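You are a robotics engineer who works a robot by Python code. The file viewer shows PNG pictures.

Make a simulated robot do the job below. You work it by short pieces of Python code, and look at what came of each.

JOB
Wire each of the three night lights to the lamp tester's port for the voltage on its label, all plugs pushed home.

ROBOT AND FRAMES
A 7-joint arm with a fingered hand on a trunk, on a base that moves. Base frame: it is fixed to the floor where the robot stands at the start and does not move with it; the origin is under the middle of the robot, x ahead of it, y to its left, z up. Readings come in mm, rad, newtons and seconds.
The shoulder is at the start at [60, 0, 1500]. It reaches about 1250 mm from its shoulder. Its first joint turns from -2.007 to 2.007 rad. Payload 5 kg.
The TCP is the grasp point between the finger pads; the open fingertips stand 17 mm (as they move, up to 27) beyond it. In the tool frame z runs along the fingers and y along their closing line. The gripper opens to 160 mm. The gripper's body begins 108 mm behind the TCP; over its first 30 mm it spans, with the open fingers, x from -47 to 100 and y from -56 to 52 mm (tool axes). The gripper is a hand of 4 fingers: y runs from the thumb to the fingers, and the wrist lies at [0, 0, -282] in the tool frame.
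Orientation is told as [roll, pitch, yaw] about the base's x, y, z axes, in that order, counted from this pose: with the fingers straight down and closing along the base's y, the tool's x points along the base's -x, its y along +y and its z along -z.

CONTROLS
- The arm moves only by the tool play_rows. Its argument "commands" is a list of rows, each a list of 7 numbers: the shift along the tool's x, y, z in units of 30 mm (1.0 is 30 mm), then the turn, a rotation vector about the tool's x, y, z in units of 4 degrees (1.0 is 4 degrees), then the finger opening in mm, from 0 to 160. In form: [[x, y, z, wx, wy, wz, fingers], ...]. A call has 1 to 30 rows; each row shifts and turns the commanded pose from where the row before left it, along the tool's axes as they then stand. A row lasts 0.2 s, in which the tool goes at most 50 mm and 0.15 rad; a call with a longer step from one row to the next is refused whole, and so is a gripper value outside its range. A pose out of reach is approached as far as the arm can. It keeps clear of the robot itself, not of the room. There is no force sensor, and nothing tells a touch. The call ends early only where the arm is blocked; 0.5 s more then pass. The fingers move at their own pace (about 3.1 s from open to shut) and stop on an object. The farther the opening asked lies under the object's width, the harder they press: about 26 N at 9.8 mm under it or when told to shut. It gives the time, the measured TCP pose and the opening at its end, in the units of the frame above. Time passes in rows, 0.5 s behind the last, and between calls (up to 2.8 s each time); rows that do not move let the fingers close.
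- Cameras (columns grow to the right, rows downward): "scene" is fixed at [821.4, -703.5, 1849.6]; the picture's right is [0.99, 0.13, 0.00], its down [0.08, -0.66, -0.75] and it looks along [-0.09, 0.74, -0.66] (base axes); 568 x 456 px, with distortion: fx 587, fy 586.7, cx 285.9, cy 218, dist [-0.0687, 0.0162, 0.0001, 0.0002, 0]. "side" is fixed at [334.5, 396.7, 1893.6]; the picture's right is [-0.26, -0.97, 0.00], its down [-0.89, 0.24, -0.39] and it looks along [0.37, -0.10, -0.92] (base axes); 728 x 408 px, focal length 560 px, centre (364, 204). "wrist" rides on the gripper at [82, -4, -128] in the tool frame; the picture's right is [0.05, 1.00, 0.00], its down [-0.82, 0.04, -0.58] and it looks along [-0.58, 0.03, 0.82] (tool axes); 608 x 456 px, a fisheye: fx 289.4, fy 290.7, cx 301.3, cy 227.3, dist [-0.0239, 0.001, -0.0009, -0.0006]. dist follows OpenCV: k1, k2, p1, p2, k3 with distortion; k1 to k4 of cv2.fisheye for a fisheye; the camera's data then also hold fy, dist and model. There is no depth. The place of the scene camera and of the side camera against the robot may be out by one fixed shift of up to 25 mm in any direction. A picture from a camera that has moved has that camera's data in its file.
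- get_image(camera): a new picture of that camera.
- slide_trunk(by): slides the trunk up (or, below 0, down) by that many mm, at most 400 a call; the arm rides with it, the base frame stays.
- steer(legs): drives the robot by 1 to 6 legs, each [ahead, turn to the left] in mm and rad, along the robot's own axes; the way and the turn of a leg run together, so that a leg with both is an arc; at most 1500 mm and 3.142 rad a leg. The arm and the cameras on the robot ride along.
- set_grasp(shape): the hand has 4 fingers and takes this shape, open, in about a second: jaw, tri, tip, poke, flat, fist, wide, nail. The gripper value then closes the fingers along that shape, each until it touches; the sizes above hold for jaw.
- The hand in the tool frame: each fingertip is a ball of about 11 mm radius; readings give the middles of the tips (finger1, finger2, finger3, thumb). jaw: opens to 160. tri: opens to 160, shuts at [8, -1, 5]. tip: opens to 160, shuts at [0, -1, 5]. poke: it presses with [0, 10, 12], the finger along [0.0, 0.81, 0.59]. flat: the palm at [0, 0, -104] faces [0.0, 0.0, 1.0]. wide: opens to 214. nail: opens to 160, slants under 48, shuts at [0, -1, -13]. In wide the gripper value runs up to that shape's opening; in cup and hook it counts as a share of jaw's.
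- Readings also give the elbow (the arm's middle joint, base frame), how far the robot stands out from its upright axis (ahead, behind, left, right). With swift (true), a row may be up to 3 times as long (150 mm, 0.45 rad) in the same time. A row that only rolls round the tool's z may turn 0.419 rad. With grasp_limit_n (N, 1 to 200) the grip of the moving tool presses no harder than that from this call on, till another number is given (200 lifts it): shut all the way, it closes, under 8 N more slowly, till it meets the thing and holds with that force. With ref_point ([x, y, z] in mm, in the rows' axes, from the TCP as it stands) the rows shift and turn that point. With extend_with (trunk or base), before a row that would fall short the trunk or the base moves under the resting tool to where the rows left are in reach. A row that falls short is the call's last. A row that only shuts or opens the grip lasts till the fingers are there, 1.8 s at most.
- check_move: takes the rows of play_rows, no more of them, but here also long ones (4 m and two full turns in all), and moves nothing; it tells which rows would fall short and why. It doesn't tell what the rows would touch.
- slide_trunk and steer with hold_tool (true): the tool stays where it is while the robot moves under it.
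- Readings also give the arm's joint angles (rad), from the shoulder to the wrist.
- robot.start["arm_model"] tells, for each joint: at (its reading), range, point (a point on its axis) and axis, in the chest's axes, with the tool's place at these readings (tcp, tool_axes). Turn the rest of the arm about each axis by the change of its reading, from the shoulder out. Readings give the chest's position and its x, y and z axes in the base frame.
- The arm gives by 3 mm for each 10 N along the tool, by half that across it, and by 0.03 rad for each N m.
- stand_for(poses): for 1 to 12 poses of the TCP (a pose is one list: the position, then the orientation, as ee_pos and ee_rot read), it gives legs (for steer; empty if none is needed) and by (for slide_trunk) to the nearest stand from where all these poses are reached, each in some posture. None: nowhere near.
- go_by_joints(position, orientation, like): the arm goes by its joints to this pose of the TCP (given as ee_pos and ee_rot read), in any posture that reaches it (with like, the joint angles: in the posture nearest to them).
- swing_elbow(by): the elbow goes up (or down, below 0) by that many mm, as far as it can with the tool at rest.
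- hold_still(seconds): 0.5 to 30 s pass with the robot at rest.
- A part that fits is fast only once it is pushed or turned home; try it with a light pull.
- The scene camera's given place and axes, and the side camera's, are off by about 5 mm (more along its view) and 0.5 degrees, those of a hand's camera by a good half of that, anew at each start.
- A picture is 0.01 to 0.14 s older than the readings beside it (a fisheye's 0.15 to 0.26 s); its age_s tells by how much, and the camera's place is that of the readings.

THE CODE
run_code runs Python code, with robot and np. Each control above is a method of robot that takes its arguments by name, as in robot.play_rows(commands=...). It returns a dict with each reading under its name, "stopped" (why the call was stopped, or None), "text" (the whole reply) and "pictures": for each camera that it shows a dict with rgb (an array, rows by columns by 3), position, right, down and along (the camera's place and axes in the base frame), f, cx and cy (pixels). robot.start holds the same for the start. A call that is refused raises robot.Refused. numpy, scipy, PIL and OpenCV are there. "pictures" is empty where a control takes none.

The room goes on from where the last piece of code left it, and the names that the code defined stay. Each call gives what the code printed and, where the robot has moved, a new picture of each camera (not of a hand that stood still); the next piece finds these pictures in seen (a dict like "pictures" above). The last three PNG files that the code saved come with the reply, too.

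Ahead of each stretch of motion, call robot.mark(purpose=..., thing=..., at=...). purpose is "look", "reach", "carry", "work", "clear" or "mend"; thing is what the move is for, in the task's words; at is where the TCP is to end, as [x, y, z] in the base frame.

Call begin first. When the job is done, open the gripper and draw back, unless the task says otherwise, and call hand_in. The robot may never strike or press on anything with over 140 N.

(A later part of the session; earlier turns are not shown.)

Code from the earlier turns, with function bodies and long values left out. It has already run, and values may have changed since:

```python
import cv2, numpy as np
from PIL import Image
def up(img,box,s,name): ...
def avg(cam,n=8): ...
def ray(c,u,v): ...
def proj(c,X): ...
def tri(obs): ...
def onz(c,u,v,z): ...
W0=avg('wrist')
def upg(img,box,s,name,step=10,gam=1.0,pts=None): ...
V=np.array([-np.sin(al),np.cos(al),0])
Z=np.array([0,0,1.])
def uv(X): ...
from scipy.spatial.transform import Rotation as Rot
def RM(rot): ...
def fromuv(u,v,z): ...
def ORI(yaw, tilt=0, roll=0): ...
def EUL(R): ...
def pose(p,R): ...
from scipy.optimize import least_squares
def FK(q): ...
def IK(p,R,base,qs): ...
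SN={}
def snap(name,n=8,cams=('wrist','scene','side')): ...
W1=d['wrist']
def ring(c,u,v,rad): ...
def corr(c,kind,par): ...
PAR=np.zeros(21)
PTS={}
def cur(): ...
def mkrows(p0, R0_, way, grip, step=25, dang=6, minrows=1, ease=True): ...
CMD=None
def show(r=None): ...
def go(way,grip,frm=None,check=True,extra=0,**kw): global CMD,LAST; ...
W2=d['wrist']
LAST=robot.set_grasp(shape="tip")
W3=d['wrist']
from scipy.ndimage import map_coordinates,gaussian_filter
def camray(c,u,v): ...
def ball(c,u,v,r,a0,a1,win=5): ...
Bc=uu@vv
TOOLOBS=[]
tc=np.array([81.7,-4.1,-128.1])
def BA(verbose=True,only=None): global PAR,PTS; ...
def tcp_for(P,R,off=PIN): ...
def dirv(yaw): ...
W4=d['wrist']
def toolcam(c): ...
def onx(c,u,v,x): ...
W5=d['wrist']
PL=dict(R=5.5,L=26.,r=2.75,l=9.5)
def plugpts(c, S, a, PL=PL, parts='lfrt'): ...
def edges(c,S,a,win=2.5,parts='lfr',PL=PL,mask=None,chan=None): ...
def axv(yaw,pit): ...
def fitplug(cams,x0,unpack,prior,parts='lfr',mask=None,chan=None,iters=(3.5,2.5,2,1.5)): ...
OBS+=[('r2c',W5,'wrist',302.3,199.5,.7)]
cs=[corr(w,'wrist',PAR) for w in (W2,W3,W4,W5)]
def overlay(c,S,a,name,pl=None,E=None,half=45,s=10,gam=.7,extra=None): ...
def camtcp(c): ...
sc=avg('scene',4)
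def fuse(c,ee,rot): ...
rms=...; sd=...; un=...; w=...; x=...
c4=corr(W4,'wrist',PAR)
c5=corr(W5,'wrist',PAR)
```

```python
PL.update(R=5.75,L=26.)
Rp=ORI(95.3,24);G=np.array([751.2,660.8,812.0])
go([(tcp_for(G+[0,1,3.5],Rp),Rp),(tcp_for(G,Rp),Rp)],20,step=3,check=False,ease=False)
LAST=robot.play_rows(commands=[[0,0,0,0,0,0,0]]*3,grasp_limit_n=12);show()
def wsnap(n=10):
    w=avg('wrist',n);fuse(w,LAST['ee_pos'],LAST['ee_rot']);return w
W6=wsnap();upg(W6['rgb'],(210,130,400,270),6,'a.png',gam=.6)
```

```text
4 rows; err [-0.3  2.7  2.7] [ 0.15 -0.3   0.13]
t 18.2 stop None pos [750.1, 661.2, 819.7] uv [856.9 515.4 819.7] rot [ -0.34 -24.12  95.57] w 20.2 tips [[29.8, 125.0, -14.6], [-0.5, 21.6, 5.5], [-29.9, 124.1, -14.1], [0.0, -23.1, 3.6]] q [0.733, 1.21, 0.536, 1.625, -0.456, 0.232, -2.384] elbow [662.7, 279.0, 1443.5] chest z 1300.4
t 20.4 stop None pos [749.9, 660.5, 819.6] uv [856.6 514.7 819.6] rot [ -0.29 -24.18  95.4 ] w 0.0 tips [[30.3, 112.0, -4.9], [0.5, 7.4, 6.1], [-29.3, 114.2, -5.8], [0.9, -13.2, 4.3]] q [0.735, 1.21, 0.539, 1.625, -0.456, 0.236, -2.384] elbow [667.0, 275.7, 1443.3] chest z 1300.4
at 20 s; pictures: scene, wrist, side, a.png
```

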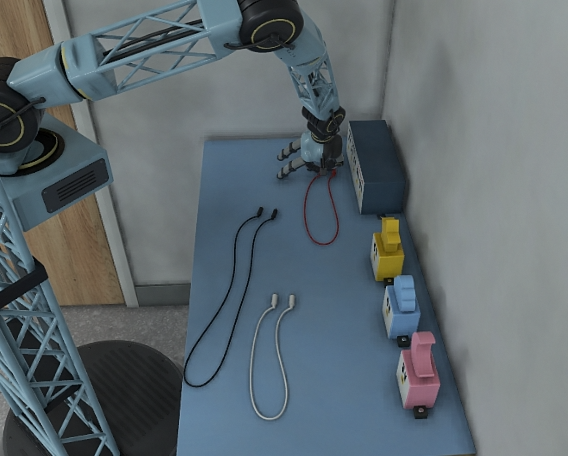

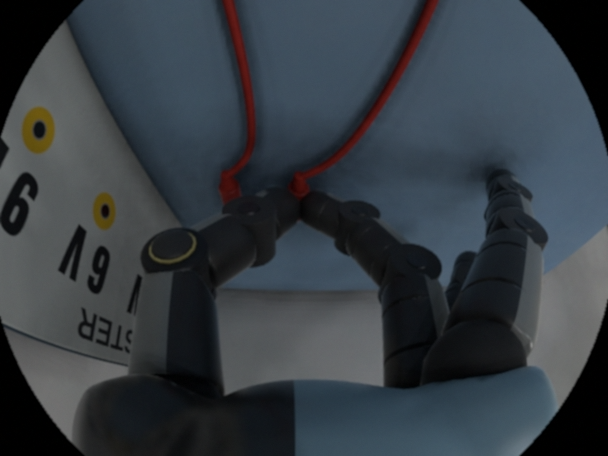

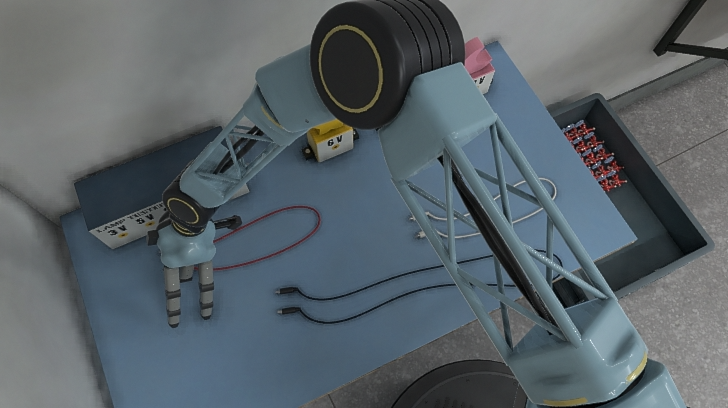

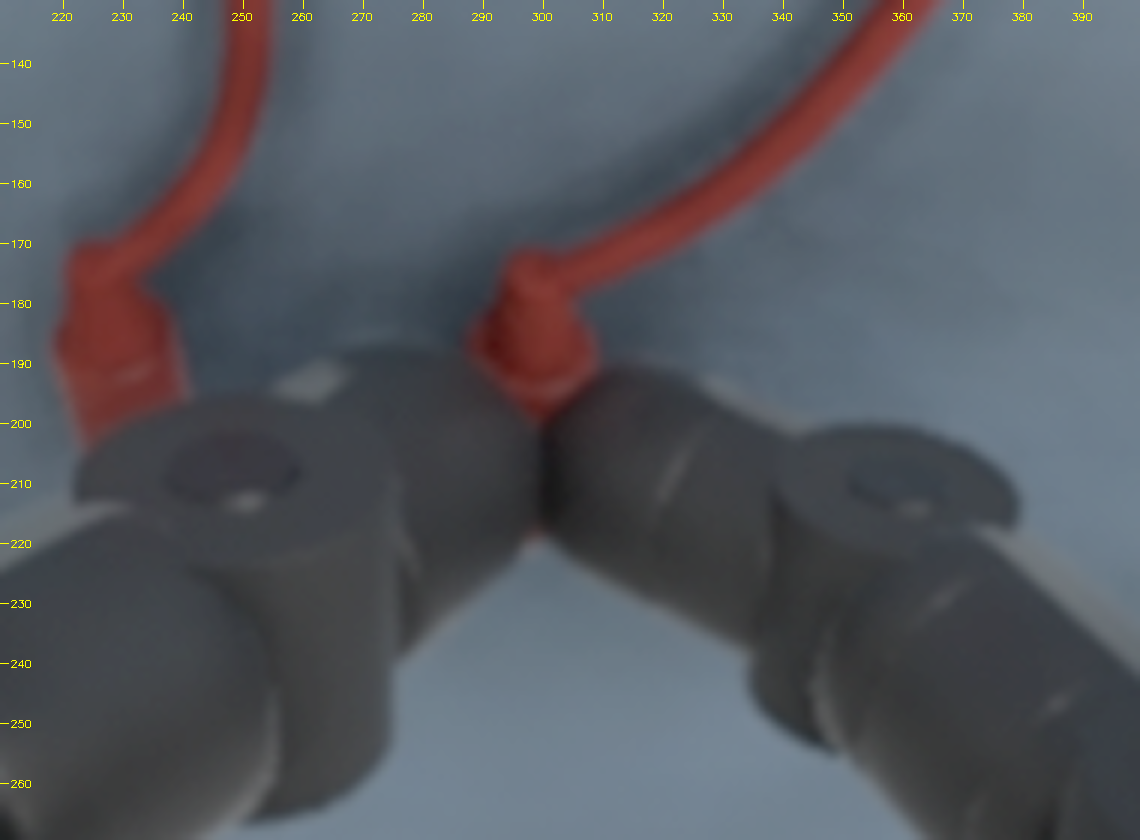

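```python
def enh(c,box,s,name,lo=None,hi=None,step=10,pts=None):
    x0,y0,x1,y1=box;f=c['flt'];w=f[y0:y1,x0:x1];lo=np.percentile(w,1) if lo is None else lo;hi=np.percentile(w,99) if hi is None else hi
    g=np.clip((f-lo)/(hi-lo),0,1)**.7*255; upg(g.astype(np.uint8),box,s,name,step=step,pts=pts)
enh(W4,(225,170,385,250),7,'a.png')
enh(W6,(225,160,385,240),7,'b.png')
enh(W5,(440,120,600,260),6,'c.png',lo=55,hi=115)
c5=corr(W5,'wrist',PAR);tip=W5['tcp']+W5['R']@np.array([29.8,125,-14.6]);print(tip,proj(c5,tip))
for z in (794,797,800,803): m=tip.copy();m[2]=2*z-tip[2];print(z,proj(c5,m))
```

```text
[629.71480896 621.98023737 819.318475  ] [521.46198819 196.44784273]
794 [492.13576468 135.3339133 ]
797 [495.48131805 141.50152516]
800 [498.87744997 147.93965454]
803 [502.31836253 154.65776707]
at 20 s; pictures: a.png, b.png, c.png
```

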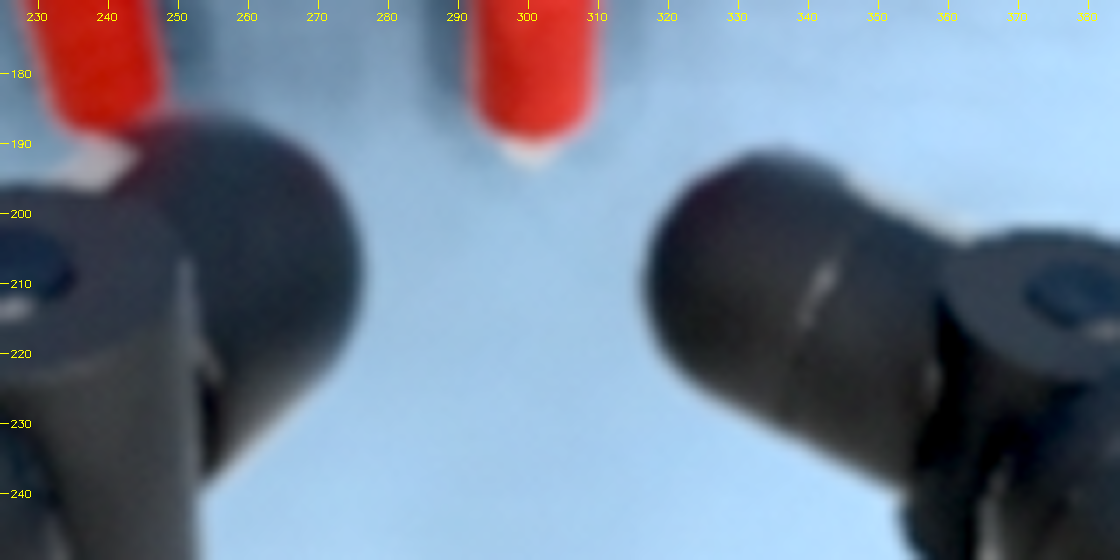

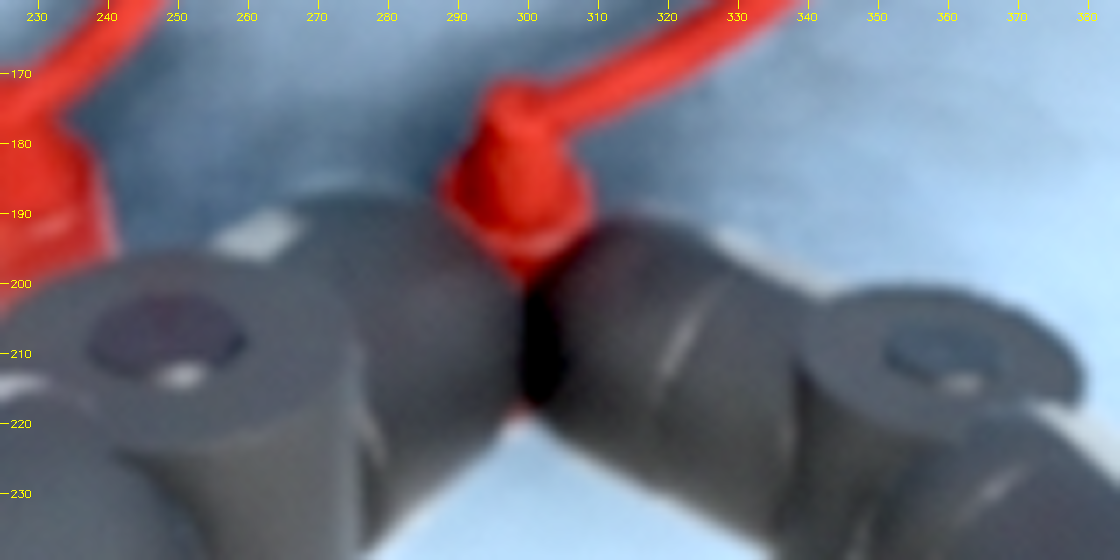

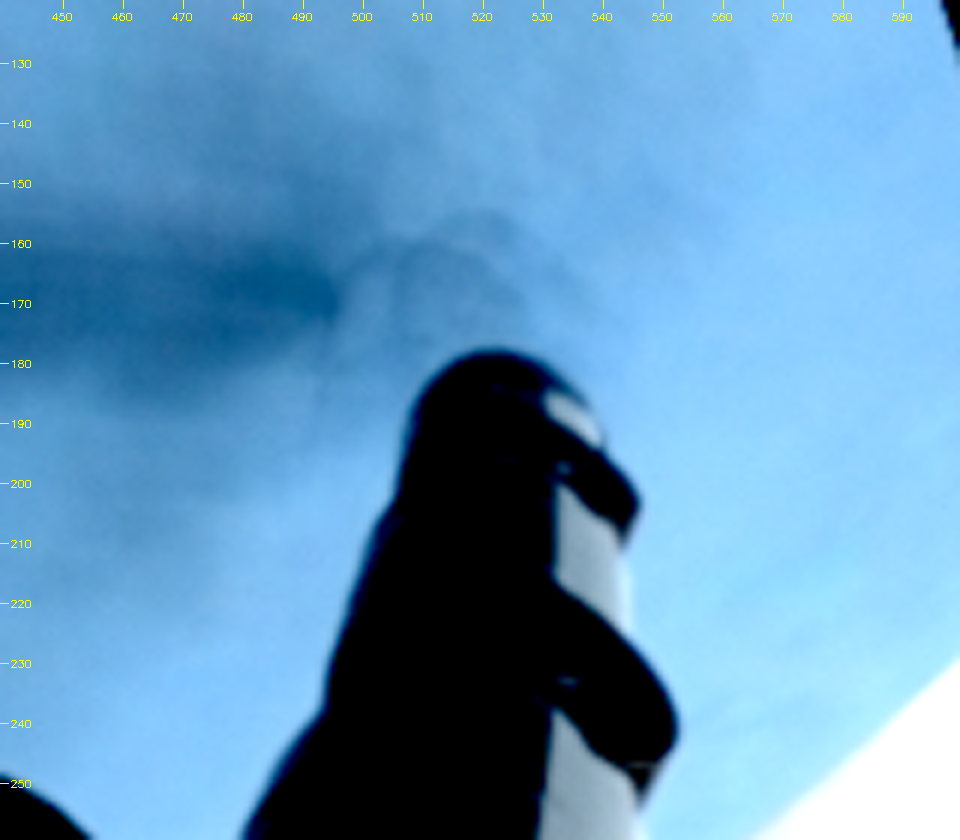

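```python
def crop(c,box,s,gam=.6):
    x0,y0,x1,y1=box;f=c['flt'][y0:y1,x0:x1];g=(255*(f/255)**gam).astype(np.uint8);return cv2.resize(g,None,fx=s,fy=s,interpolation=cv2.INTER_LANCZOS4)
a=np.vstack([crop(SN['s2']['scene'],(268,138,348,168),14),crop(SN['s4']['scene'],(268,144,348,174),14)]);Image.fromarray(a).save('a.png')
b=np.hstack([crop(SN['s2']['side'],(150,285,210,335),9),crop(SN['s4']['side'],(155,290,215,340),9)]);Image.fromarray(b).save('b.png')
c=np.hstack([crop(SN['s1']['scene'],(225,135,325,210),6),crop(SN['s3']['scene'],(250,110,350,185),6)]);Image.fromarray(c).save('c.png')
```

```text
at 20 s; pictures: a.png, b.png, c.png
```

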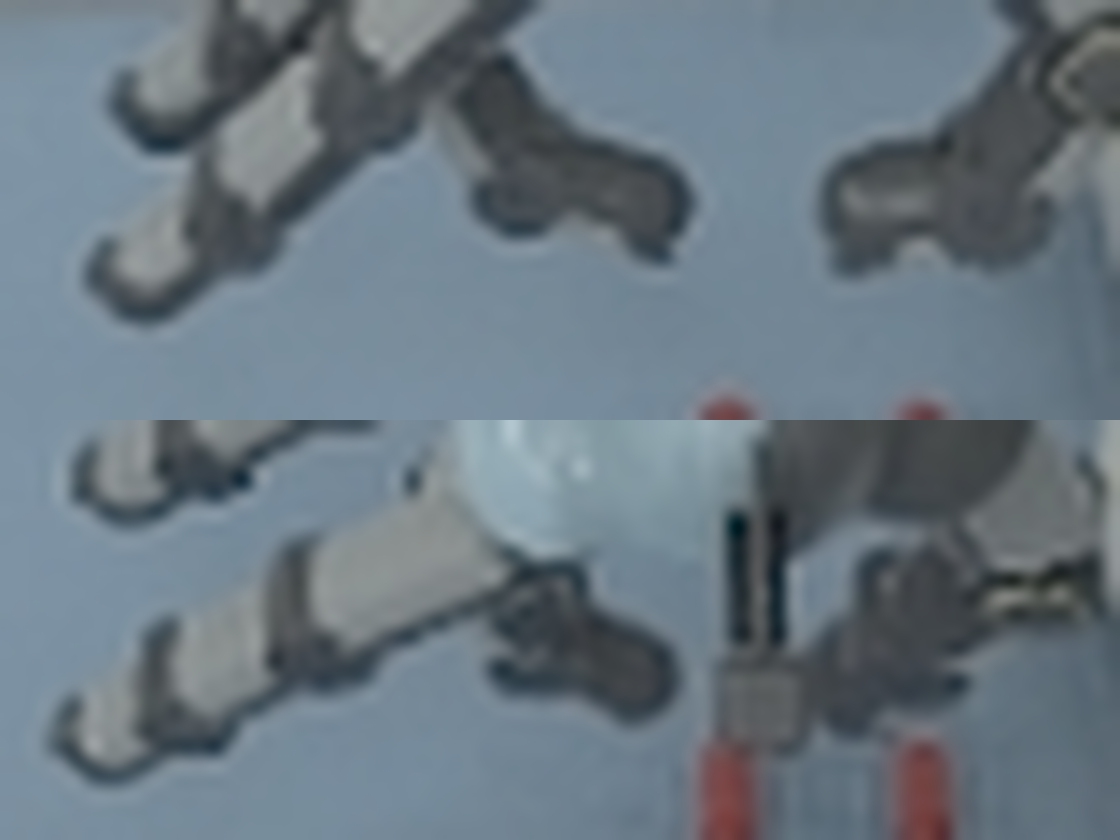

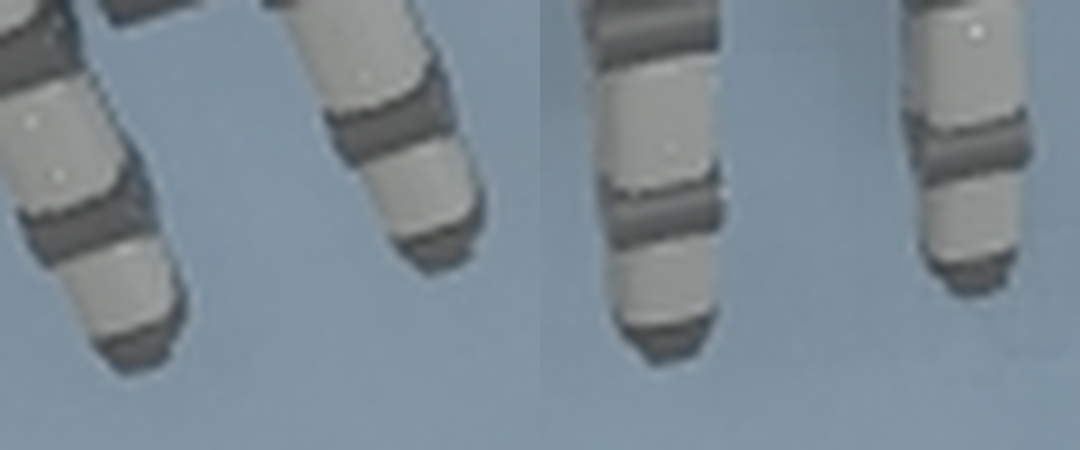

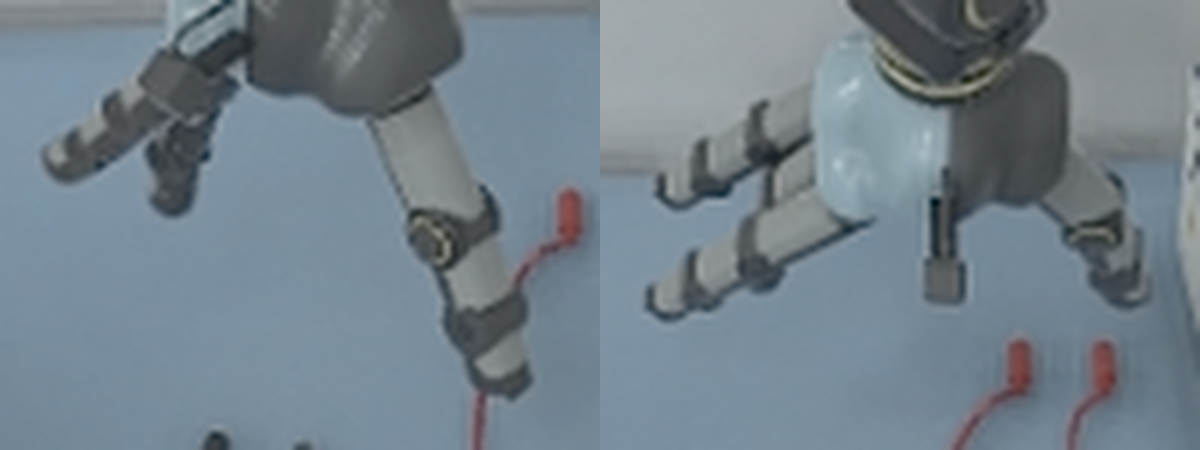

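```python
TC=toolcam(W4)
enh(W2,(160,185,430,275),4.4,'a.png')
for n,p,x in [('th mid',(128,254),15),('th dist',(198,210),14),('th dist edge',(198,198),14),('f2 dist',(396,222),12),('f2 dist e',(390,211.5),12),('f2 mid',(455,266),13),('th nail corner',(266,204.5),5),('th nail corner',(266,204.5),3),('th nail in',(268.3,210),0),('th nail back',(259,202),5),('f nail',(327.5,211),5),('f nail',(327.5,211),3),('f nail in',(326,215),0),('f nail back',(335,208),5)]:
    print(n,onx(TC,*p,x).round(1))
# ring centres by projected-circle fit in close views
def ringfit(c,X0,rad=9.2):
    th=np.radians(np.arange(0,360,12));x=np.array([0,0,rad])
    if 'Y' not in c: f=c['flt'];c['Y']=gaussian_filter((f[...,0]+f[...,1])/2-f[...,2],.7)
    pts=lambda x:X0+np.outer(x[0]+x[2]*np.cos(th),V)+np.outer(x[1]+x[2]*np.sin(th),Z)
    for win in (4,2.5,1.5):
        p=proj(c,pts(x));t=np.roll(p,-1,0)-np.roll(p,1,0);n=np.c_[t[:,1],-t[:,0]];n/=np.linalg.norm(n,axis=1)[:,None]
        n*=np.sign(((p-p.mean(0))*n).sum(1))[:,None];s=np.arange(-win,win+.01,.1)
        q=p[:,None]+s[None,:,None]*n[:,None];val=map_coordinates(c['Y'],[q[...,1],q[...,0]],order=3);g=-np.gradient(val,axis=1)
        j=g.argmax(1);E=q[np.arange(len(p)),j];gm=g.max(1);ok=(j>1)&(j<len(s)-2)&(gm>.45*np.percentile(gm,75))
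        sol=least_squares(lambda x:(((proj(c,pts(x))-E)*n).sum(1)/.3)[ok],x,loss='soft_l1');x=sol.x
    X=X0+x[0]*V+x[1]*Z
    return proj(c,X),x,ok.sum(),np.sqrt(np.mean(sol.fun**2))*.3
for nm,w in [('W1',W1),('W2',W2),('W3',W3),('W4',W4),('W5',W5),('W6',W6)]:
    for k in('T9','T6'):
        p,x,n,rms=ringfit(corr(w,'wrist',PAR),PTS[k]);print(nm,k,p.round(2),x.round(2),n,rms.round(2))
```

```text
th mid [ 15.  -67.8 -56.3]
th dist [ 14.  -47.7 -21.8]
th dist edge [ 14.  -51.2 -10.9]
f2 dist [ 12.   44.6 -21.6]
f2 dist e [ 12.   43.9 -12.4]
f2 mid [ 13.   62.8 -53.1]
th nail corner [  5.  -18.3  -0.1]
th nail corner [  3.  -18.6   3.2]
th nail in [  0.  -17.3   2.6]
th nail back [  5.  -22.3   2.2]
f nail [ 5.  13.8 -3.8]
f nail [ 3.  14.3 -0.6]
f nail in [ 0.  13.8  0.1]
f nail back [ 5.  18.  -0.5]
W1 T9 [224.73 317.91] [-1.15  0.41  8.76] 30 0.16
W1 T6 [255.72 336.66] [-1.2   0.45  8.8 ] 30 0.18
W2 T9 [132.61  70.66] [-0.89 -2.81  8.84] 30 0.1
W2 T6 [151.01 155.57] [-0.03 -2.52  8.81] 30 0.1
W3 T9 [59.72 92.28] [ 1.56 -0.23  8.75] 30 0.09
W3 T6 [100.15 154.25] [ 1.91 -0.22  8.74] 30 0.08
W4 T9 [65.36 95.08] [-0.14 -0.28  8.88] 30 0.09
W4 T6 [119.21 175.44] [ 0.27 -0.22  8.79] 30 0.08
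W5 T9 [ 37.17 130.39] [ 1.03 -0.39  8.86] 30 0.14
W5 T6 [104.47 211.19] [ 1.2  -0.22  8.79] 30 0.11
W6 T9 [ 38.38 129.48] [ 1.2  -0.55  8.98] 30 0.1
W6 T6 [104.2  210.61] [ 1.88 -0.47  8.89] 30 0.08
at 20 s; pictures: a.png
```

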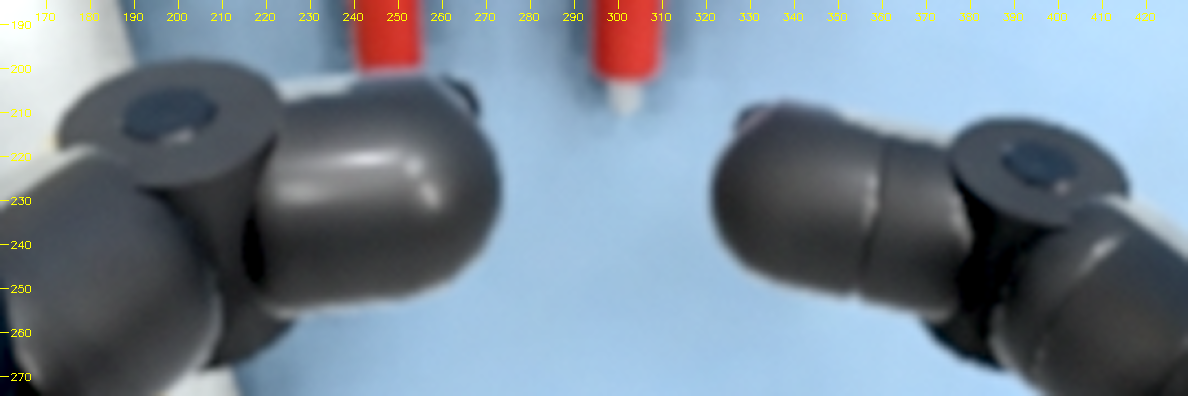

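```python
def ringedges(c,X0,rad=8.8):
    th=np.radians(np.arange(0,360,20));x=np.array([0,0,rad])
    if 'Y' not in c: f=c['flt'];c['Y']=gaussian_filter((f[...,0]+f[...,1])/2-f[...,2],.7)
    pts=lambda x:X0+np.outer(x[0]+x[2]*np.cos(th),V)+np.outer(x[1]+x[2]*np.sin(th),Z)
    for win in (5,2.5,1.5):
        p=proj(c,pts(x));t=np.roll(p,-1,0)-np.roll(p,1,0);n=np.c_[t[:,1],-t[:,0]];n/=np.linalg.norm(n,axis=1)[:,None]
        n*=np.sign(((p-p.mean(0))*n).sum(1))[:,None];s=np.arange(-win,win+.01,.1)
        q=p[:,None]+s[None,:,None]*n[:,None];val=map_coordinates(c['Y'],[q[...,1],q[...,0]],order=3);g=-np.gradient(val,axis=1)
        j=g.argmax(1);E=q[np.arange(len(p)),j];gm=g.max(1);ok=(j>1)&(j<len(s)-2)&(gm>.45*np.percentile(gm,75))
        sol=least_squares(lambda x:(((proj(c,pts(x))-E)*n).sum(1)/.3)[ok],x,loss='soft_l1');x=sol.x
    return proj(c,X0+x[0]*V+x[1]*Z),x
OBS=[o for o in OBS if not(o[2]=='wrist' and o[0] in('T9','T6','T5','T3','T12','L6') and o[1] is not W0) and o[0] not in('r2c','r1c','red1','red2')]
for w,ks in [(W1,['T3','T5','T6','T9','T12','L6']),(W2,['T9','T6']),(W3,['T9','T6']),(W4,['T9','T6']),(W5,['T9','T6']),(W6,['T9','T6'])]:
    for k in ks:
        p,x=ringedges(corr(w,'wrist',PAR),PTS[k]);OBS.append((k,w,'wrist',*p,.15))
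for nm,w in [('W2',W2),('W3',W3),('W4',W4),('W5',W5)]:
    c=corr(w,'wrist',PAR);z=805;s0=onz(c,*proj(c,[750.1,682.3,804]),z)
    un=lambda x:(np.r_[x[:2],z],axv(x[2],0),dict(R=x[3],L=x[4],r=2.75,l=9.5))
    x,sd,ED,rms=fitplug([c],[s0[0],s0[1],95,5.8,26.5],un,lambda x:[],parts='lfi',chan=(1,-1,0));S,a,pl=un(x)
    OBS.append(('r2top',w,'wrist',*proj(c,S-a*pl['L']/2+Z*pl['R']),.25))
OBS.append(('r2top',W1,'wrist',*(np.array([328.3,307.0])+proj(corr(W1,'wrist',PAR),[750,668,811])-proj(corr(W1,'wrist',PAR),[750,668,805])),.7))
import inspect
EW={}
def BA(verbose=True,only=None):
    global PAR,PTS
    names=sorted({o[0] for o in OBS}); names=[n for n in names if sum(o[0]==n for o in OBS)>1]
    ob=[o for o in OBS if o[0] in names]
    X0=[PTS.get(n) if n in PTS else tri([(corr(o[1],o[2],PAR),o[3],o[4]) for o in ob if o[0]==n])[0] for n in names]
    sig=np.r_[[1.8,1.8,3.],[.3]*3,[3,3,5.],[.4]*3,[3,3,5.],[.4]*3,[12.]*3]
    cams={}
    for o in ob: cams[id(o[1])]=(o[1],o[2])
    wids=[i for i in cams if cams[i][1]=='wrist']
    grp={i:[j for j,o in enumerate(ob) if id(o[1])==i] for i in cams}
    ni=np.array([names.index(o[0]) for o in ob]);px=np.array([o[3:5] for o in ob]);sg=np.array([o[5] for o in ob])[:,None]
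    Ti=[names.index(k) for k in('T3','T5','T6','T9','T12')];Li=[names.index(k) for k in('L6','L9','L3')]
    def f(x):
        par=x[:21];X=x[21:21+3*len(names)].reshape(-1,3);E=x[21+3*len(names):].reshape(-1,6)
        r=np.zeros((len(ob),2))
        for i,(c,k) in cams.items():
            p=par.copy()
            if k=='wrist': p[:6]+=E[wids.index(i)]
            g=grp[i]; r[g]=(proj(corr(c,k,p),X[ni[g]])-px[g])/sg[g]
        Bt=Bc@Rot.from_rotvec(np.radians(par[3:6])).as_matrix();tt=tc+Bc@par[:3];rt=[]
        for tip,d in TOOLOBS:
            Y=Bt.T@(tip-tt);rt.append((d*np.linalg.norm(Y)-Y)/0.8)
        T=X[Ti];rc=np.r_[np.diff(T,2,axis=0).ravel()/.05,np.diff(T[:,2])/.05,np.diff(X[Li][:,2])/.2]
        return np.r_[np.ravel(r),par/sig,(E/np.r_[[.65]*3,[.08]*3]).ravel(),np.ravel(rt),rc]
    s=least_squares(f,np.r_[PAR,np.ravel(X0),np.ravel([EW.get(i,np.zeros(6)) for i in wids])],loss='soft_l1',f_scale=2.5)
    PAR=s.x[:21];PTS={n:s.x[21+3*i:24+3*i] for i,n in enumerate(names)}
    for i,e in zip(wids,s.x[21+3*len(names):].reshape(-1,6)): EW[i]=e
    if verbose:
        cov=np.linalg.inv(s.jac.T@s.jac);sd=np.sqrt(np.diag(cov))
        print('par',PAR[:6].round(2),'sd',sd[:6].round(2),'cost',round(s.cost,1),len(ob))
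        for i,n in enumerate(names):
            if only is None or n in only: print(n,PTS[n].round(1),uv(PTS[n]),sd[21+3*i:24+3*i].round(1))
        R_=s.fun[:2*len(ob)].reshape(-1,2)
        print([(o[0],o[2],R_[i].round(1).tolist()) for i,o in enumerate(ob) if abs(R_[i]).max()>2.5])
BA();print([e.round(2).tolist() for e in EW.values()])
```

```text
par [ 0.51 -0.22 -2.05 -0.09 -0.1  -0.02] sd [0.43 0.36 0.74 0.08 0.09 0.1 ] cost 32.0 69
L3 [974.7 -39.1 840.2] [ 951.7 -213.9  840.2] [1.7 1.2 1.2]
L6 [913.1 295.6 840.2] [951.4 126.3 840.2] [1.2 1.  1.2]
L9 [943.7 128.1 840.2] [951.3 -43.8 840.2] [1.5 1.2 1.2]
T12 [868.3 531.2 841.5] [949.7 366.2 841.5] [0.6 0.8 0.7]
T3 [828.6 747.6 841.5] [949.7 586.2 841.5] [0.7 1.1 0.7]
T5 [838.6 693.5 841.5] [949.7 531.2 841.5] [0.6 0.9 0.7]
T6 [848.5 639.4 841.5] [949.7 476.2 841.5] [0.6 0.9 0.7]
T9 [858.4 585.3 841.5] [949.7 421.2 841.5] [0.6 0.8 0.7]
Tcorner_bot_fr [875.9 493.9 801.3] [950.5 328.2 801.3] [1.5 1.4 2. ]
Tcorner_top_bl [928.6 803.9 909.9] [1058.1  623.6  909.9] [2.  2.3 3. ]
Tcorner_top_br [980.3 511.7 909.2] [1056.4  326.9  909.2] [2.1 2.3 2.8]
Tcorner_top_fl [822.1 785.3 907.3] [950.  624.5 907.3] [1.8 2.2 3. ]
Tcorner_top_fr [875.5 493.5 909.1] [950.  327.9 909.1] [1.4 1.6 2. ]
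blk1 [646.6 462.5 804.4] [719.3 338.5 804.4] [1.  1.5 3.1]
blk2 [606.1 466.  804.5] [680.1 349.2 804.5] [0.9 1.5 3. ]
r2top [750.3 669.4 809.8] [858.6 523.4 809.8] [0.5 1.  0.9]
wh1 [729.1 165.2 808. ] [746.9  31.2 808. ] [2.  2.  3.5]
wh2 [689.4 162.8 807.5] [707.5  36.  807.5] [2.  2.  3.6]
[]
[[-0.04, 0.18, -0.07, -0.02, 0.01, 0.04], [1.02, 0.28, 0.28, -0.02, 0.06, -0.03], [-0.54, 1.04, 0.23, -0.03, -0.01, -0.03], [0.02, -0.75, -0.74, 0.03, -0.02, 0.01], [0.08, -0.05, 0.7, 0.0, 0.0, -0.04], [0.45, -0.06, -0.89, 0.01, 0.03, 0.06], [-0.34, -0.38, -0.41, 0.02, -0.02, 0.01]]
at 20 s; pictures: none, as the robot has not moved
```

```python
robot.mark(purpose="mend",thing="plug of the red cable",at=[709,656,850])
p,R=CMD
go([(p+np.array([-42,-4,0.7]),R)],0,step=10,check=False)
W7=wsnap();upg(W7['rgb'],(210,130,400,270),5,'a.png',gam=.6)
p,R=CMD
go([(p+np.array([0,0,38]),ORI(95.3,20,5))],14,step=12,check=False)
W8=wsnap();upg(W8['rgb'],(160,80,400,270),4,'b.png',gam=.6)
```

```text
5 rows; err [2.6 0.1 3.3] [ 0.33 -0.34 -0.12]
t 21.8 stop None pos [711.0, 654.6, 821.0] uv [817.2 515.9 821. ] rot [ -0.4  -24.29  95.34] w 0.0 tips [[30.3, 112.0, -4.9], [0.4, 7.6, 5.7], [-29.8, 111.4, -5.1], [-0.3, -14.5, 4.2]] q [0.696, 1.164, 0.497, 1.73, -0.452, 0.141, -2.337] elbow [654.6, 291.1, 1462.5] chest z 1300.4
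4 rows; err [-0.1  0.  -1.4] [0.02 0.01 0.03]
t 23.2 stop None pos [708.3, 654.5, 854.3] uv [814.6 516.3 854.3] rot [  5.33 -19.94  93.51] w 13.7 tips [[29.3, 123.7, -14.0], [0.1, 16.4, 5.5], [-30.4, 125.4, -15.0], [-0.4, -19.7, 4.7]] q [0.705, 1.131, 0.541, 1.679, -0.391, 0.349, -2.349] elbow [647.7, 285.1, 1479.8] chest z 1299.1
at 23 s; pictures: scene, wrist, side, a.png, b.png
```

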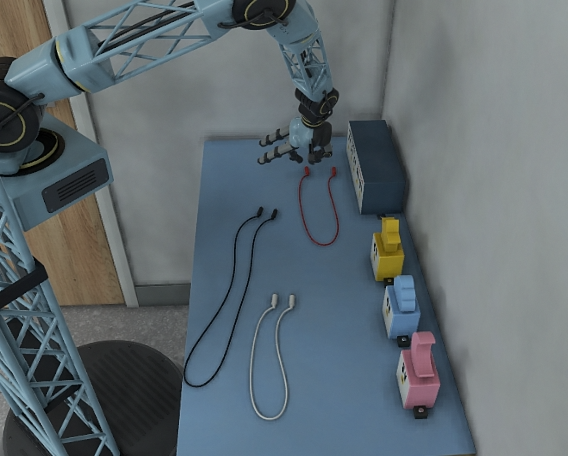

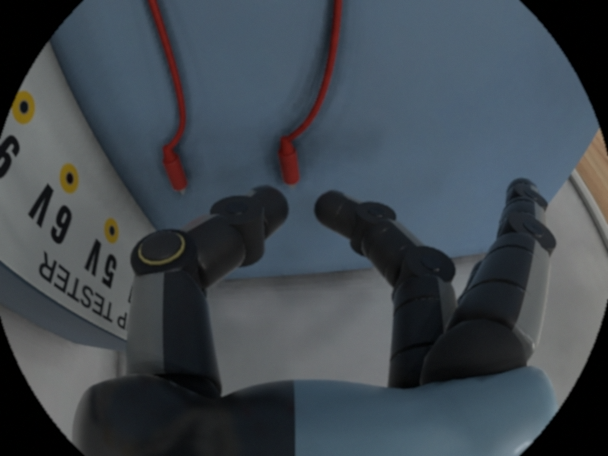

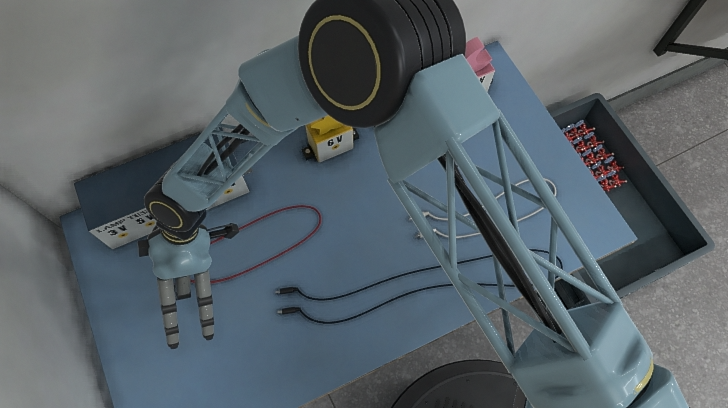

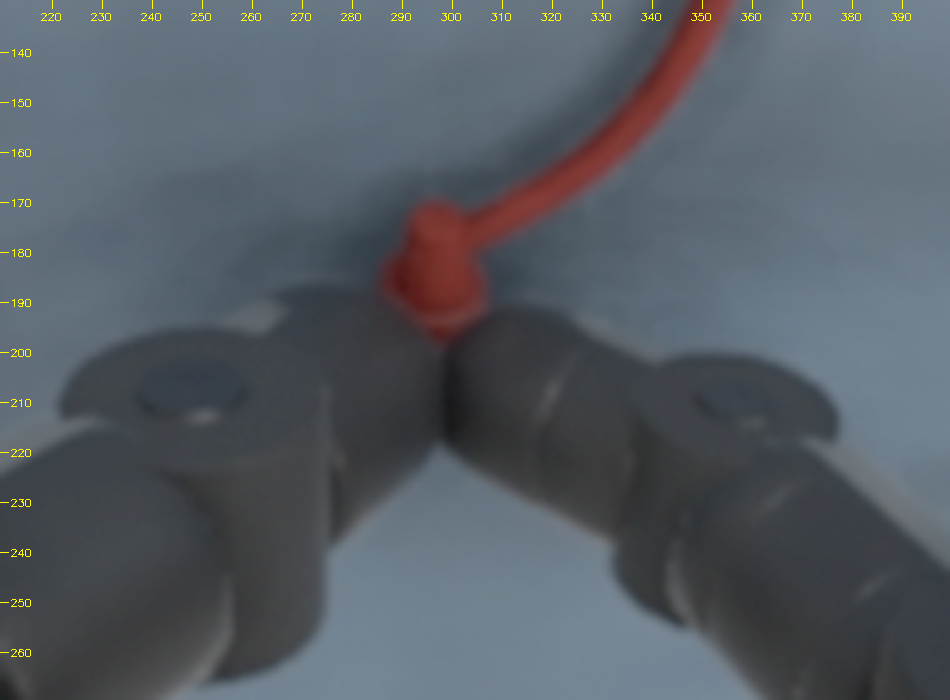

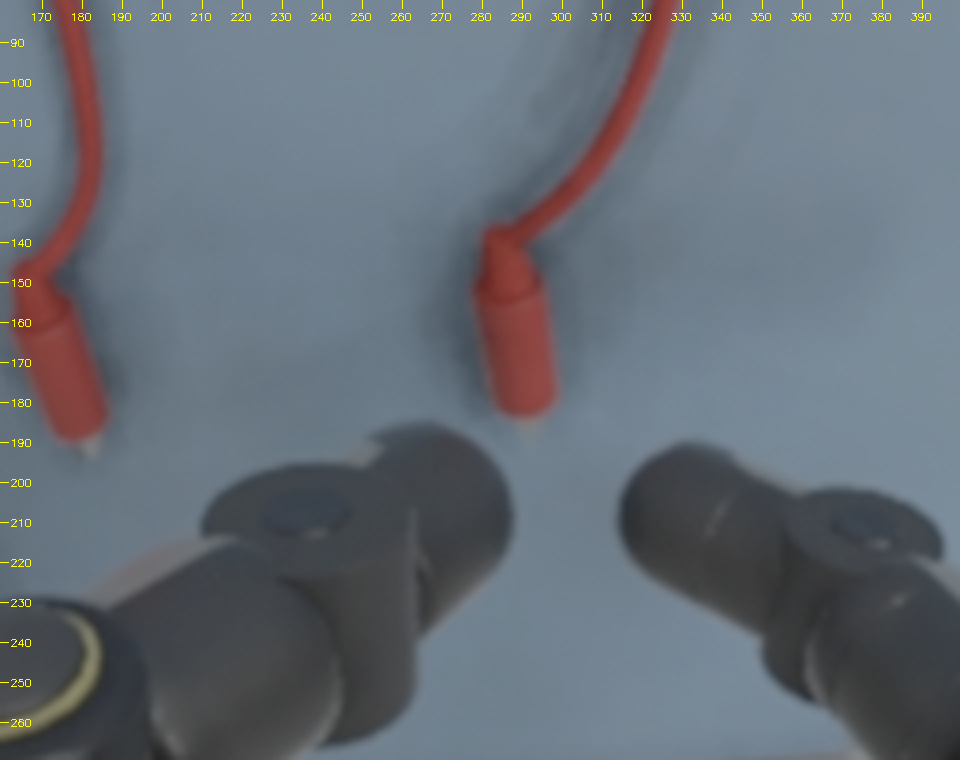

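```python
TZ=798.0; PL.update(R=5.9,L=27.); PZ=TZ+PL['R']
def lying(w,prear,pfront,chan=(1,-1,0),parts='lfi',name='a.png',free=False):
    c=corr(w,'wrist',PAR);a=onz(c,*prear,PZ);b=onz(c,*pfront,PZ);yaw=np.degrees(np.arctan2(*(b-a)[1::-1]));S=(a+b)/2+dirv(yaw)*PL['L']/2
    un=lambda x:(np.r_[x[:2],PZ],axv(x[2],0),dict(PL,R=x[3],L=x[4]))
    x,sd,ED,rms=fitplug([c],[S[0],S[1],yaw,PL['R'],PL['L']],un,lambda x:[(x[3]-PL['R'])/(1 if free else .05),(x[4]-PL['L'])/(5 if free else .2)],parts=parts,chan=chan,iters=(4.5,3,2,1.5))
    print('shoulder',x.round(2),'sd',sd.round(2),'rms',round(rms,2),'uv',uv(un(x)[0]))
    if name: overlay(c,*un(x)[:2],name,un(x)[2],s=7)
    return un(x)[0],x[2]
S2,y2=lying(W8,(286.5,150),(291,179),free=True)
S1,y1=lying(W8,(170,158),(180,185),name='b.png',free=True)
def tcp_nail(S,yaw,d,tilt,roll,lift=0):
    R=ORI(yaw,tilt,roll)
    # ball-centre midpoint above the point d behind the shoulder; lowest nail corner on the table
    low=min((R@np.array(q))[2] for q in[(4.5,-17,1.5),(4.5,15,1.5),(-4.5,-17,1.5),(-4.5,15,1.5)])
    p=S-d*dirv(yaw);b=R@np.array([0,-1.2,-13.]);n=R@np.array([0,-1.2,-3.])
    lat=dirv(yaw+90)
    xy=p-dirv(yaw)*(b@dirv(yaw))-lat*(n@lat)
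    return np.array([xy[0],xy[1],TZ-low+lift]),R
print(tcp_nail(S2,y2,20,20,5))
```

```text
shoulder [708.9  679.36 102.99   5.9   26.49] sd [0.11 0.15 0.41 0.06 0.2 ] rms 0.26 uv [819.6 540.6 803.9]
shoulder [790.63 688.5   95.19   5.87  26.63] sd [0.13 0.16 0.49 0.06 0.21] rms 0.21 uv [901.7 534.9 803.9]
(array([710.99000357, 663.8767112 , 802.41905678]), array([[ 0.18218714, -0.97069938, -0.1566862 ],
       [-0.9223441 , -0.22393436,  0.31485673],
       [-0.34071865,  0.08715574, -0.93611681]]))
at 23 s; pictures: a.png, b.png
```

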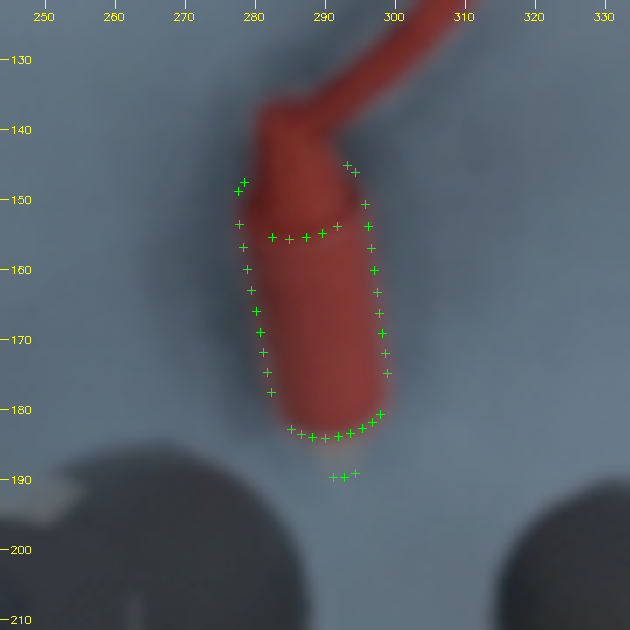

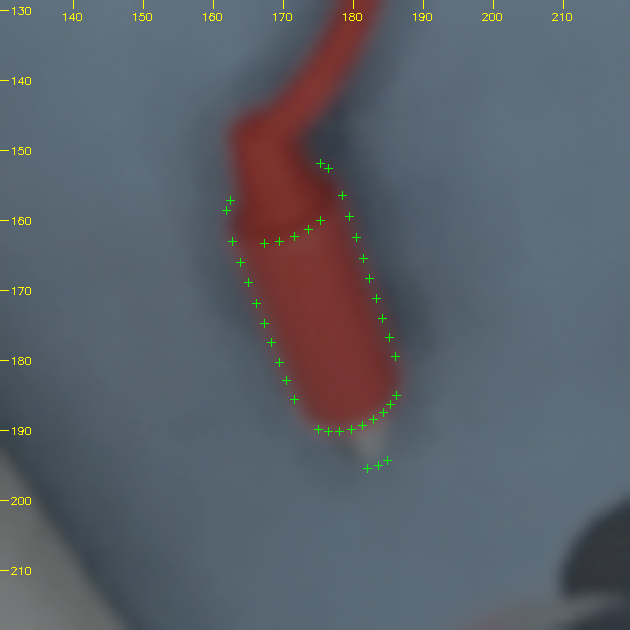

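```python
PL.update(R=5.9,L=26.6)
p,R=tcp_nail(S2,y2,20,20,5.5)
robot.mark(purpose="reach",thing="plug of the red cable",at=[float(x) for x in p.round()])
LAST=robot.set_grasp(shape="nail")
def play(rows,**k):
    global LAST
    LAST=robot.play_rows(commands=rows,**k);return LAST
def report(p,R):
    global CMD
    CMD=(np.array(p,float),R) if not LAST['stopped'] else None
    q,Q=cur();print('err',(q-p).round(1),np.degrees(Rot.from_matrix(Q@R.T).as_rotvec()).round(2));show()
rows=mkrows(*CMD,[(p+[0,0,36],R)],22,minrows=12)+mkrows(p+[0,0,36],R,[(p+[0,0,0.5],R)],22,step=8)
play(rows);report(p+[0,0,.5],R)
W9=wsnap();upg(W9['rgb'],(190,130,420,280),5,'a.png',gam=.6)
S2b,y2b=lying(W9,(301,200),(301,228),name='b.png',parts='fi')
```

```text
err [-0.8  1.6  0.3] [ 0.04  0.   -0.15]
t 28.0 stop None pos [710.2, 665.5, 803.4] uv [818.4 526.8 803.4] rot [  5.84 -19.94 100.84] w 22.8 tips [[29.3, 124.6, -15.0], [-1.1, 21.0, -12.9], [-30.1, 123.8, -15.2], [0.3, -24.3, -14.6]] q [0.707, 1.255, 0.569, 1.567, -0.454, 0.415, -2.461] elbow [665.6, 293.1, 1421.8] chest z 1299.1
shoulder [708.15 675.86 105.73   5.9   26.53] sd [0.19 0.16 0.96 0.05 0.17] rms 0.74 uv [818.3 537.3 803.9]
at 28 s; pictures: scene, wrist, side, a.png, b.png
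```

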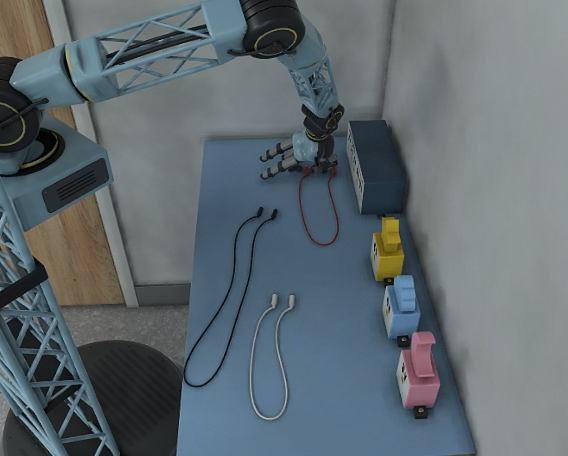

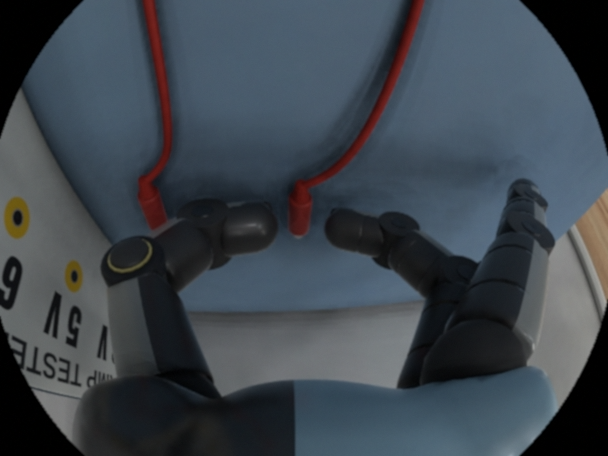

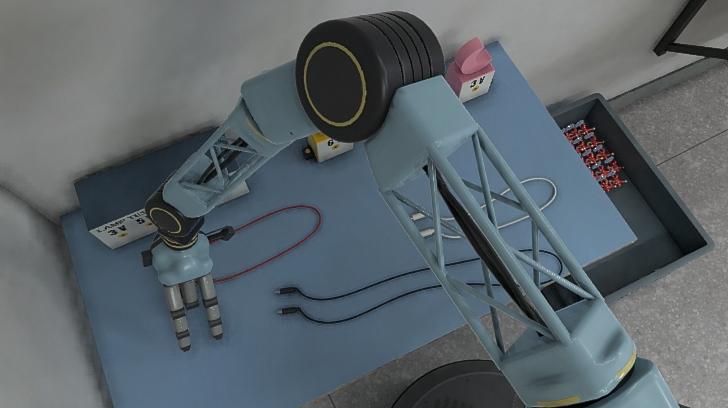

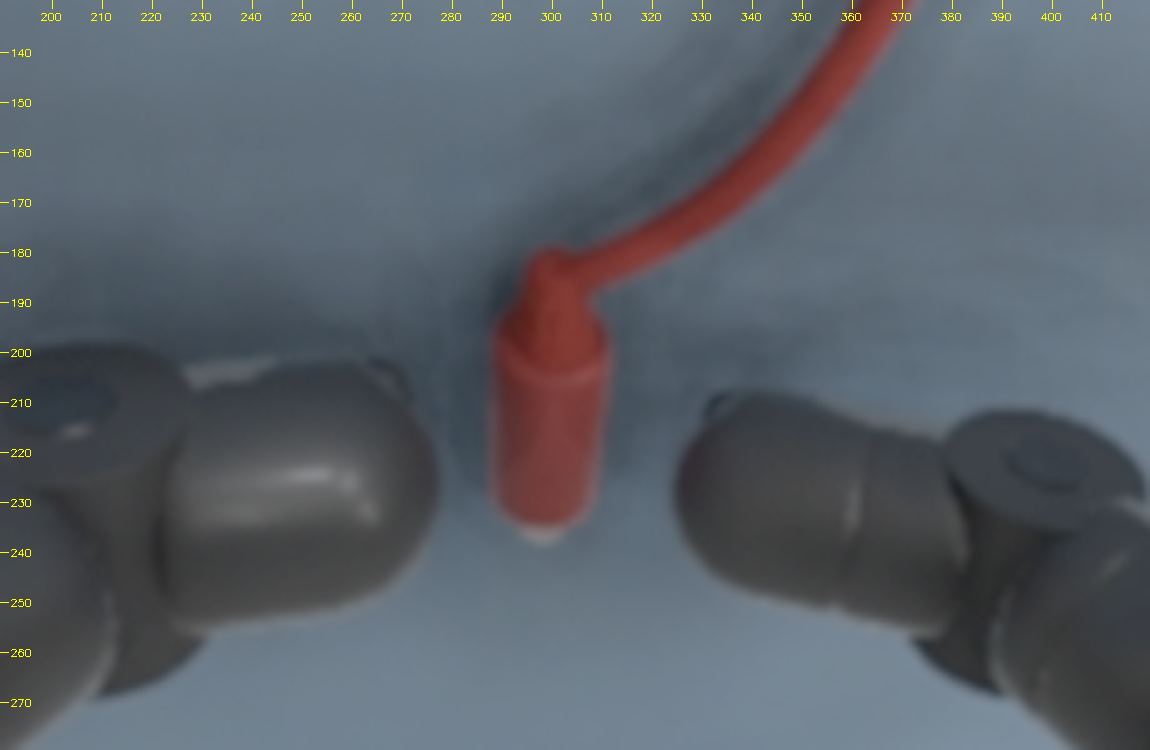

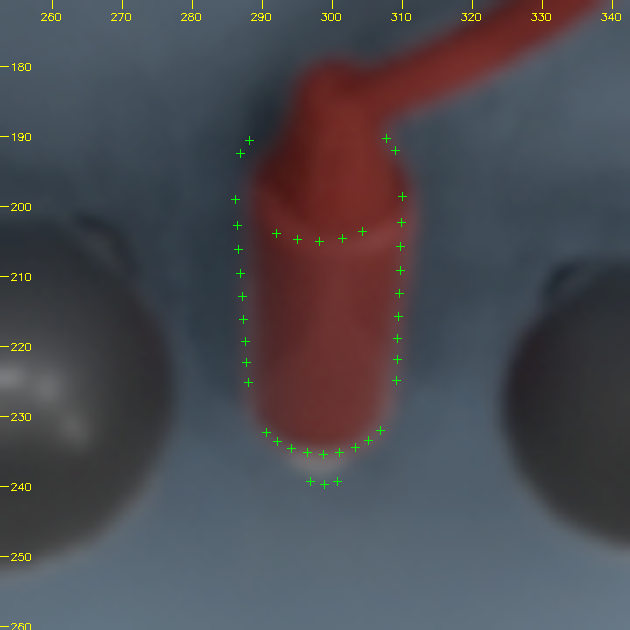

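```python
S2b,y2b=lying(W9,(300.5,200),(298.5,228),name=None,free=True)
p,R=CMD
go([(p+np.array([0.3,-1.8,-3.2]),R)],22,check=False,minrows=2)
W10=wsnap();S2c,y2c=lying(W10,(300.5,205),(298.5,233),name='b.png',free=True)
b=W10['tcp']+W10['R']@np.array([0,-1.2,-13.5]);print('d',(S2c-b)@dirv(y2c),'lat',(S2c-b)@dirv(y2c+90),'ball z',b[2])
```

```text
shoulder [708.33 675.95 102.89   5.85  26.91] sd [0.1  0.17 0.34 0.05 0.23] rms 0.51 uv [818.5 537.4 803.9]
2 rows; err [-0.6  2.8  1.3] [ 0.11 -0.37 -0.  ]
t 28.9 stop None pos [710.7, 664.9, 801.2] uv [818.8 526.1 801.2] rot [  5.44 -19.94 101.13] w 22.8 tips [[29.3, 124.6, -15.0], [-1.1, 21.0, -12.9], [-30.1, 123.8, -15.2], [-0.3, -23.0, -15.2]] q [0.705, 1.255, 0.567, 1.567, -0.457, 0.408, -2.461] elbow [668.9, 294.8, 1420.9] chest z 1299.1
shoulder [708.68 679.65 102.63   6.02  27.87] sd [0.09 0.17 0.31 0.05 0.23] rms 0.51 uv [819.5 541.  803.9]
d 19.54285339466785 lat 2.484281837402046 ball z 813.9965515376913
at 29 s; pictures: scene, wrist, side, b.png
```

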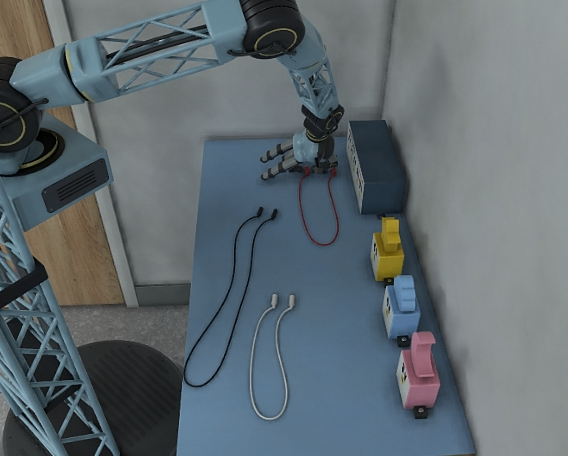

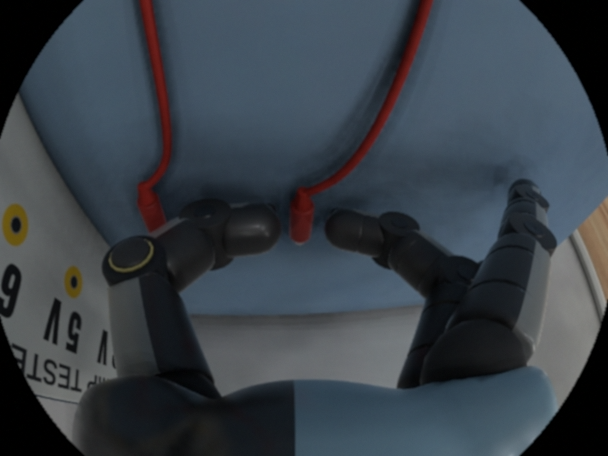

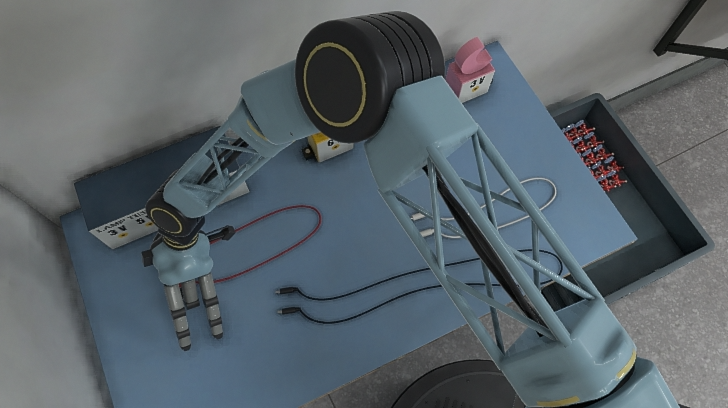

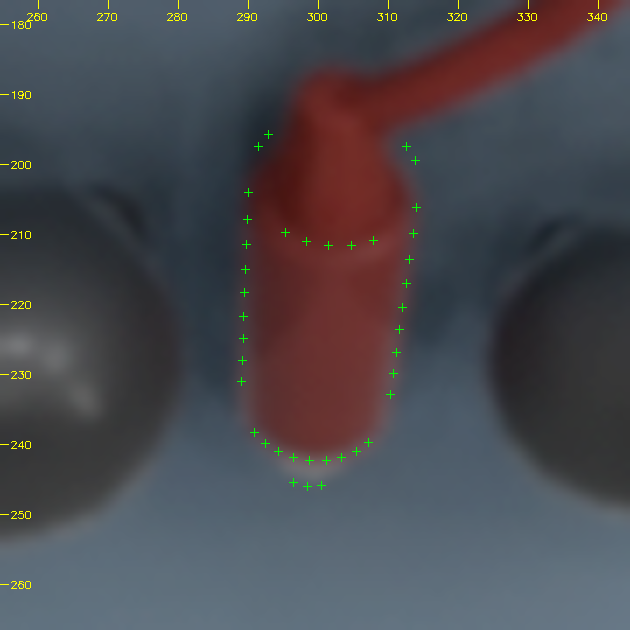

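```python
play([[0,0,0,0,0,0,0]]*2,grasp_limit_n=5);show()
W11=wsnap();enh(W11,(230,160,380,280),7,'a.png')
```

```text
t 30.9 stop None pos [711.5, 663.1, 801.6] uv [819.3 524.2 801.6] rot [  6.07 -19.77 100.84] w 6.1 tips [[30.3, 114.0, -7.2], [-0.3, 11.4, -11.5], [-29.8, 107.3, -2.1], [0.1, -17.8, -14.6]] q [0.707, 1.258, 0.571, 1.562, -0.454, 0.422, -2.463] elbow [664.0, 293.5, 1417.2] chest z 1299.1
at 31 s; pictures: scene, wrist, side, a.png
```

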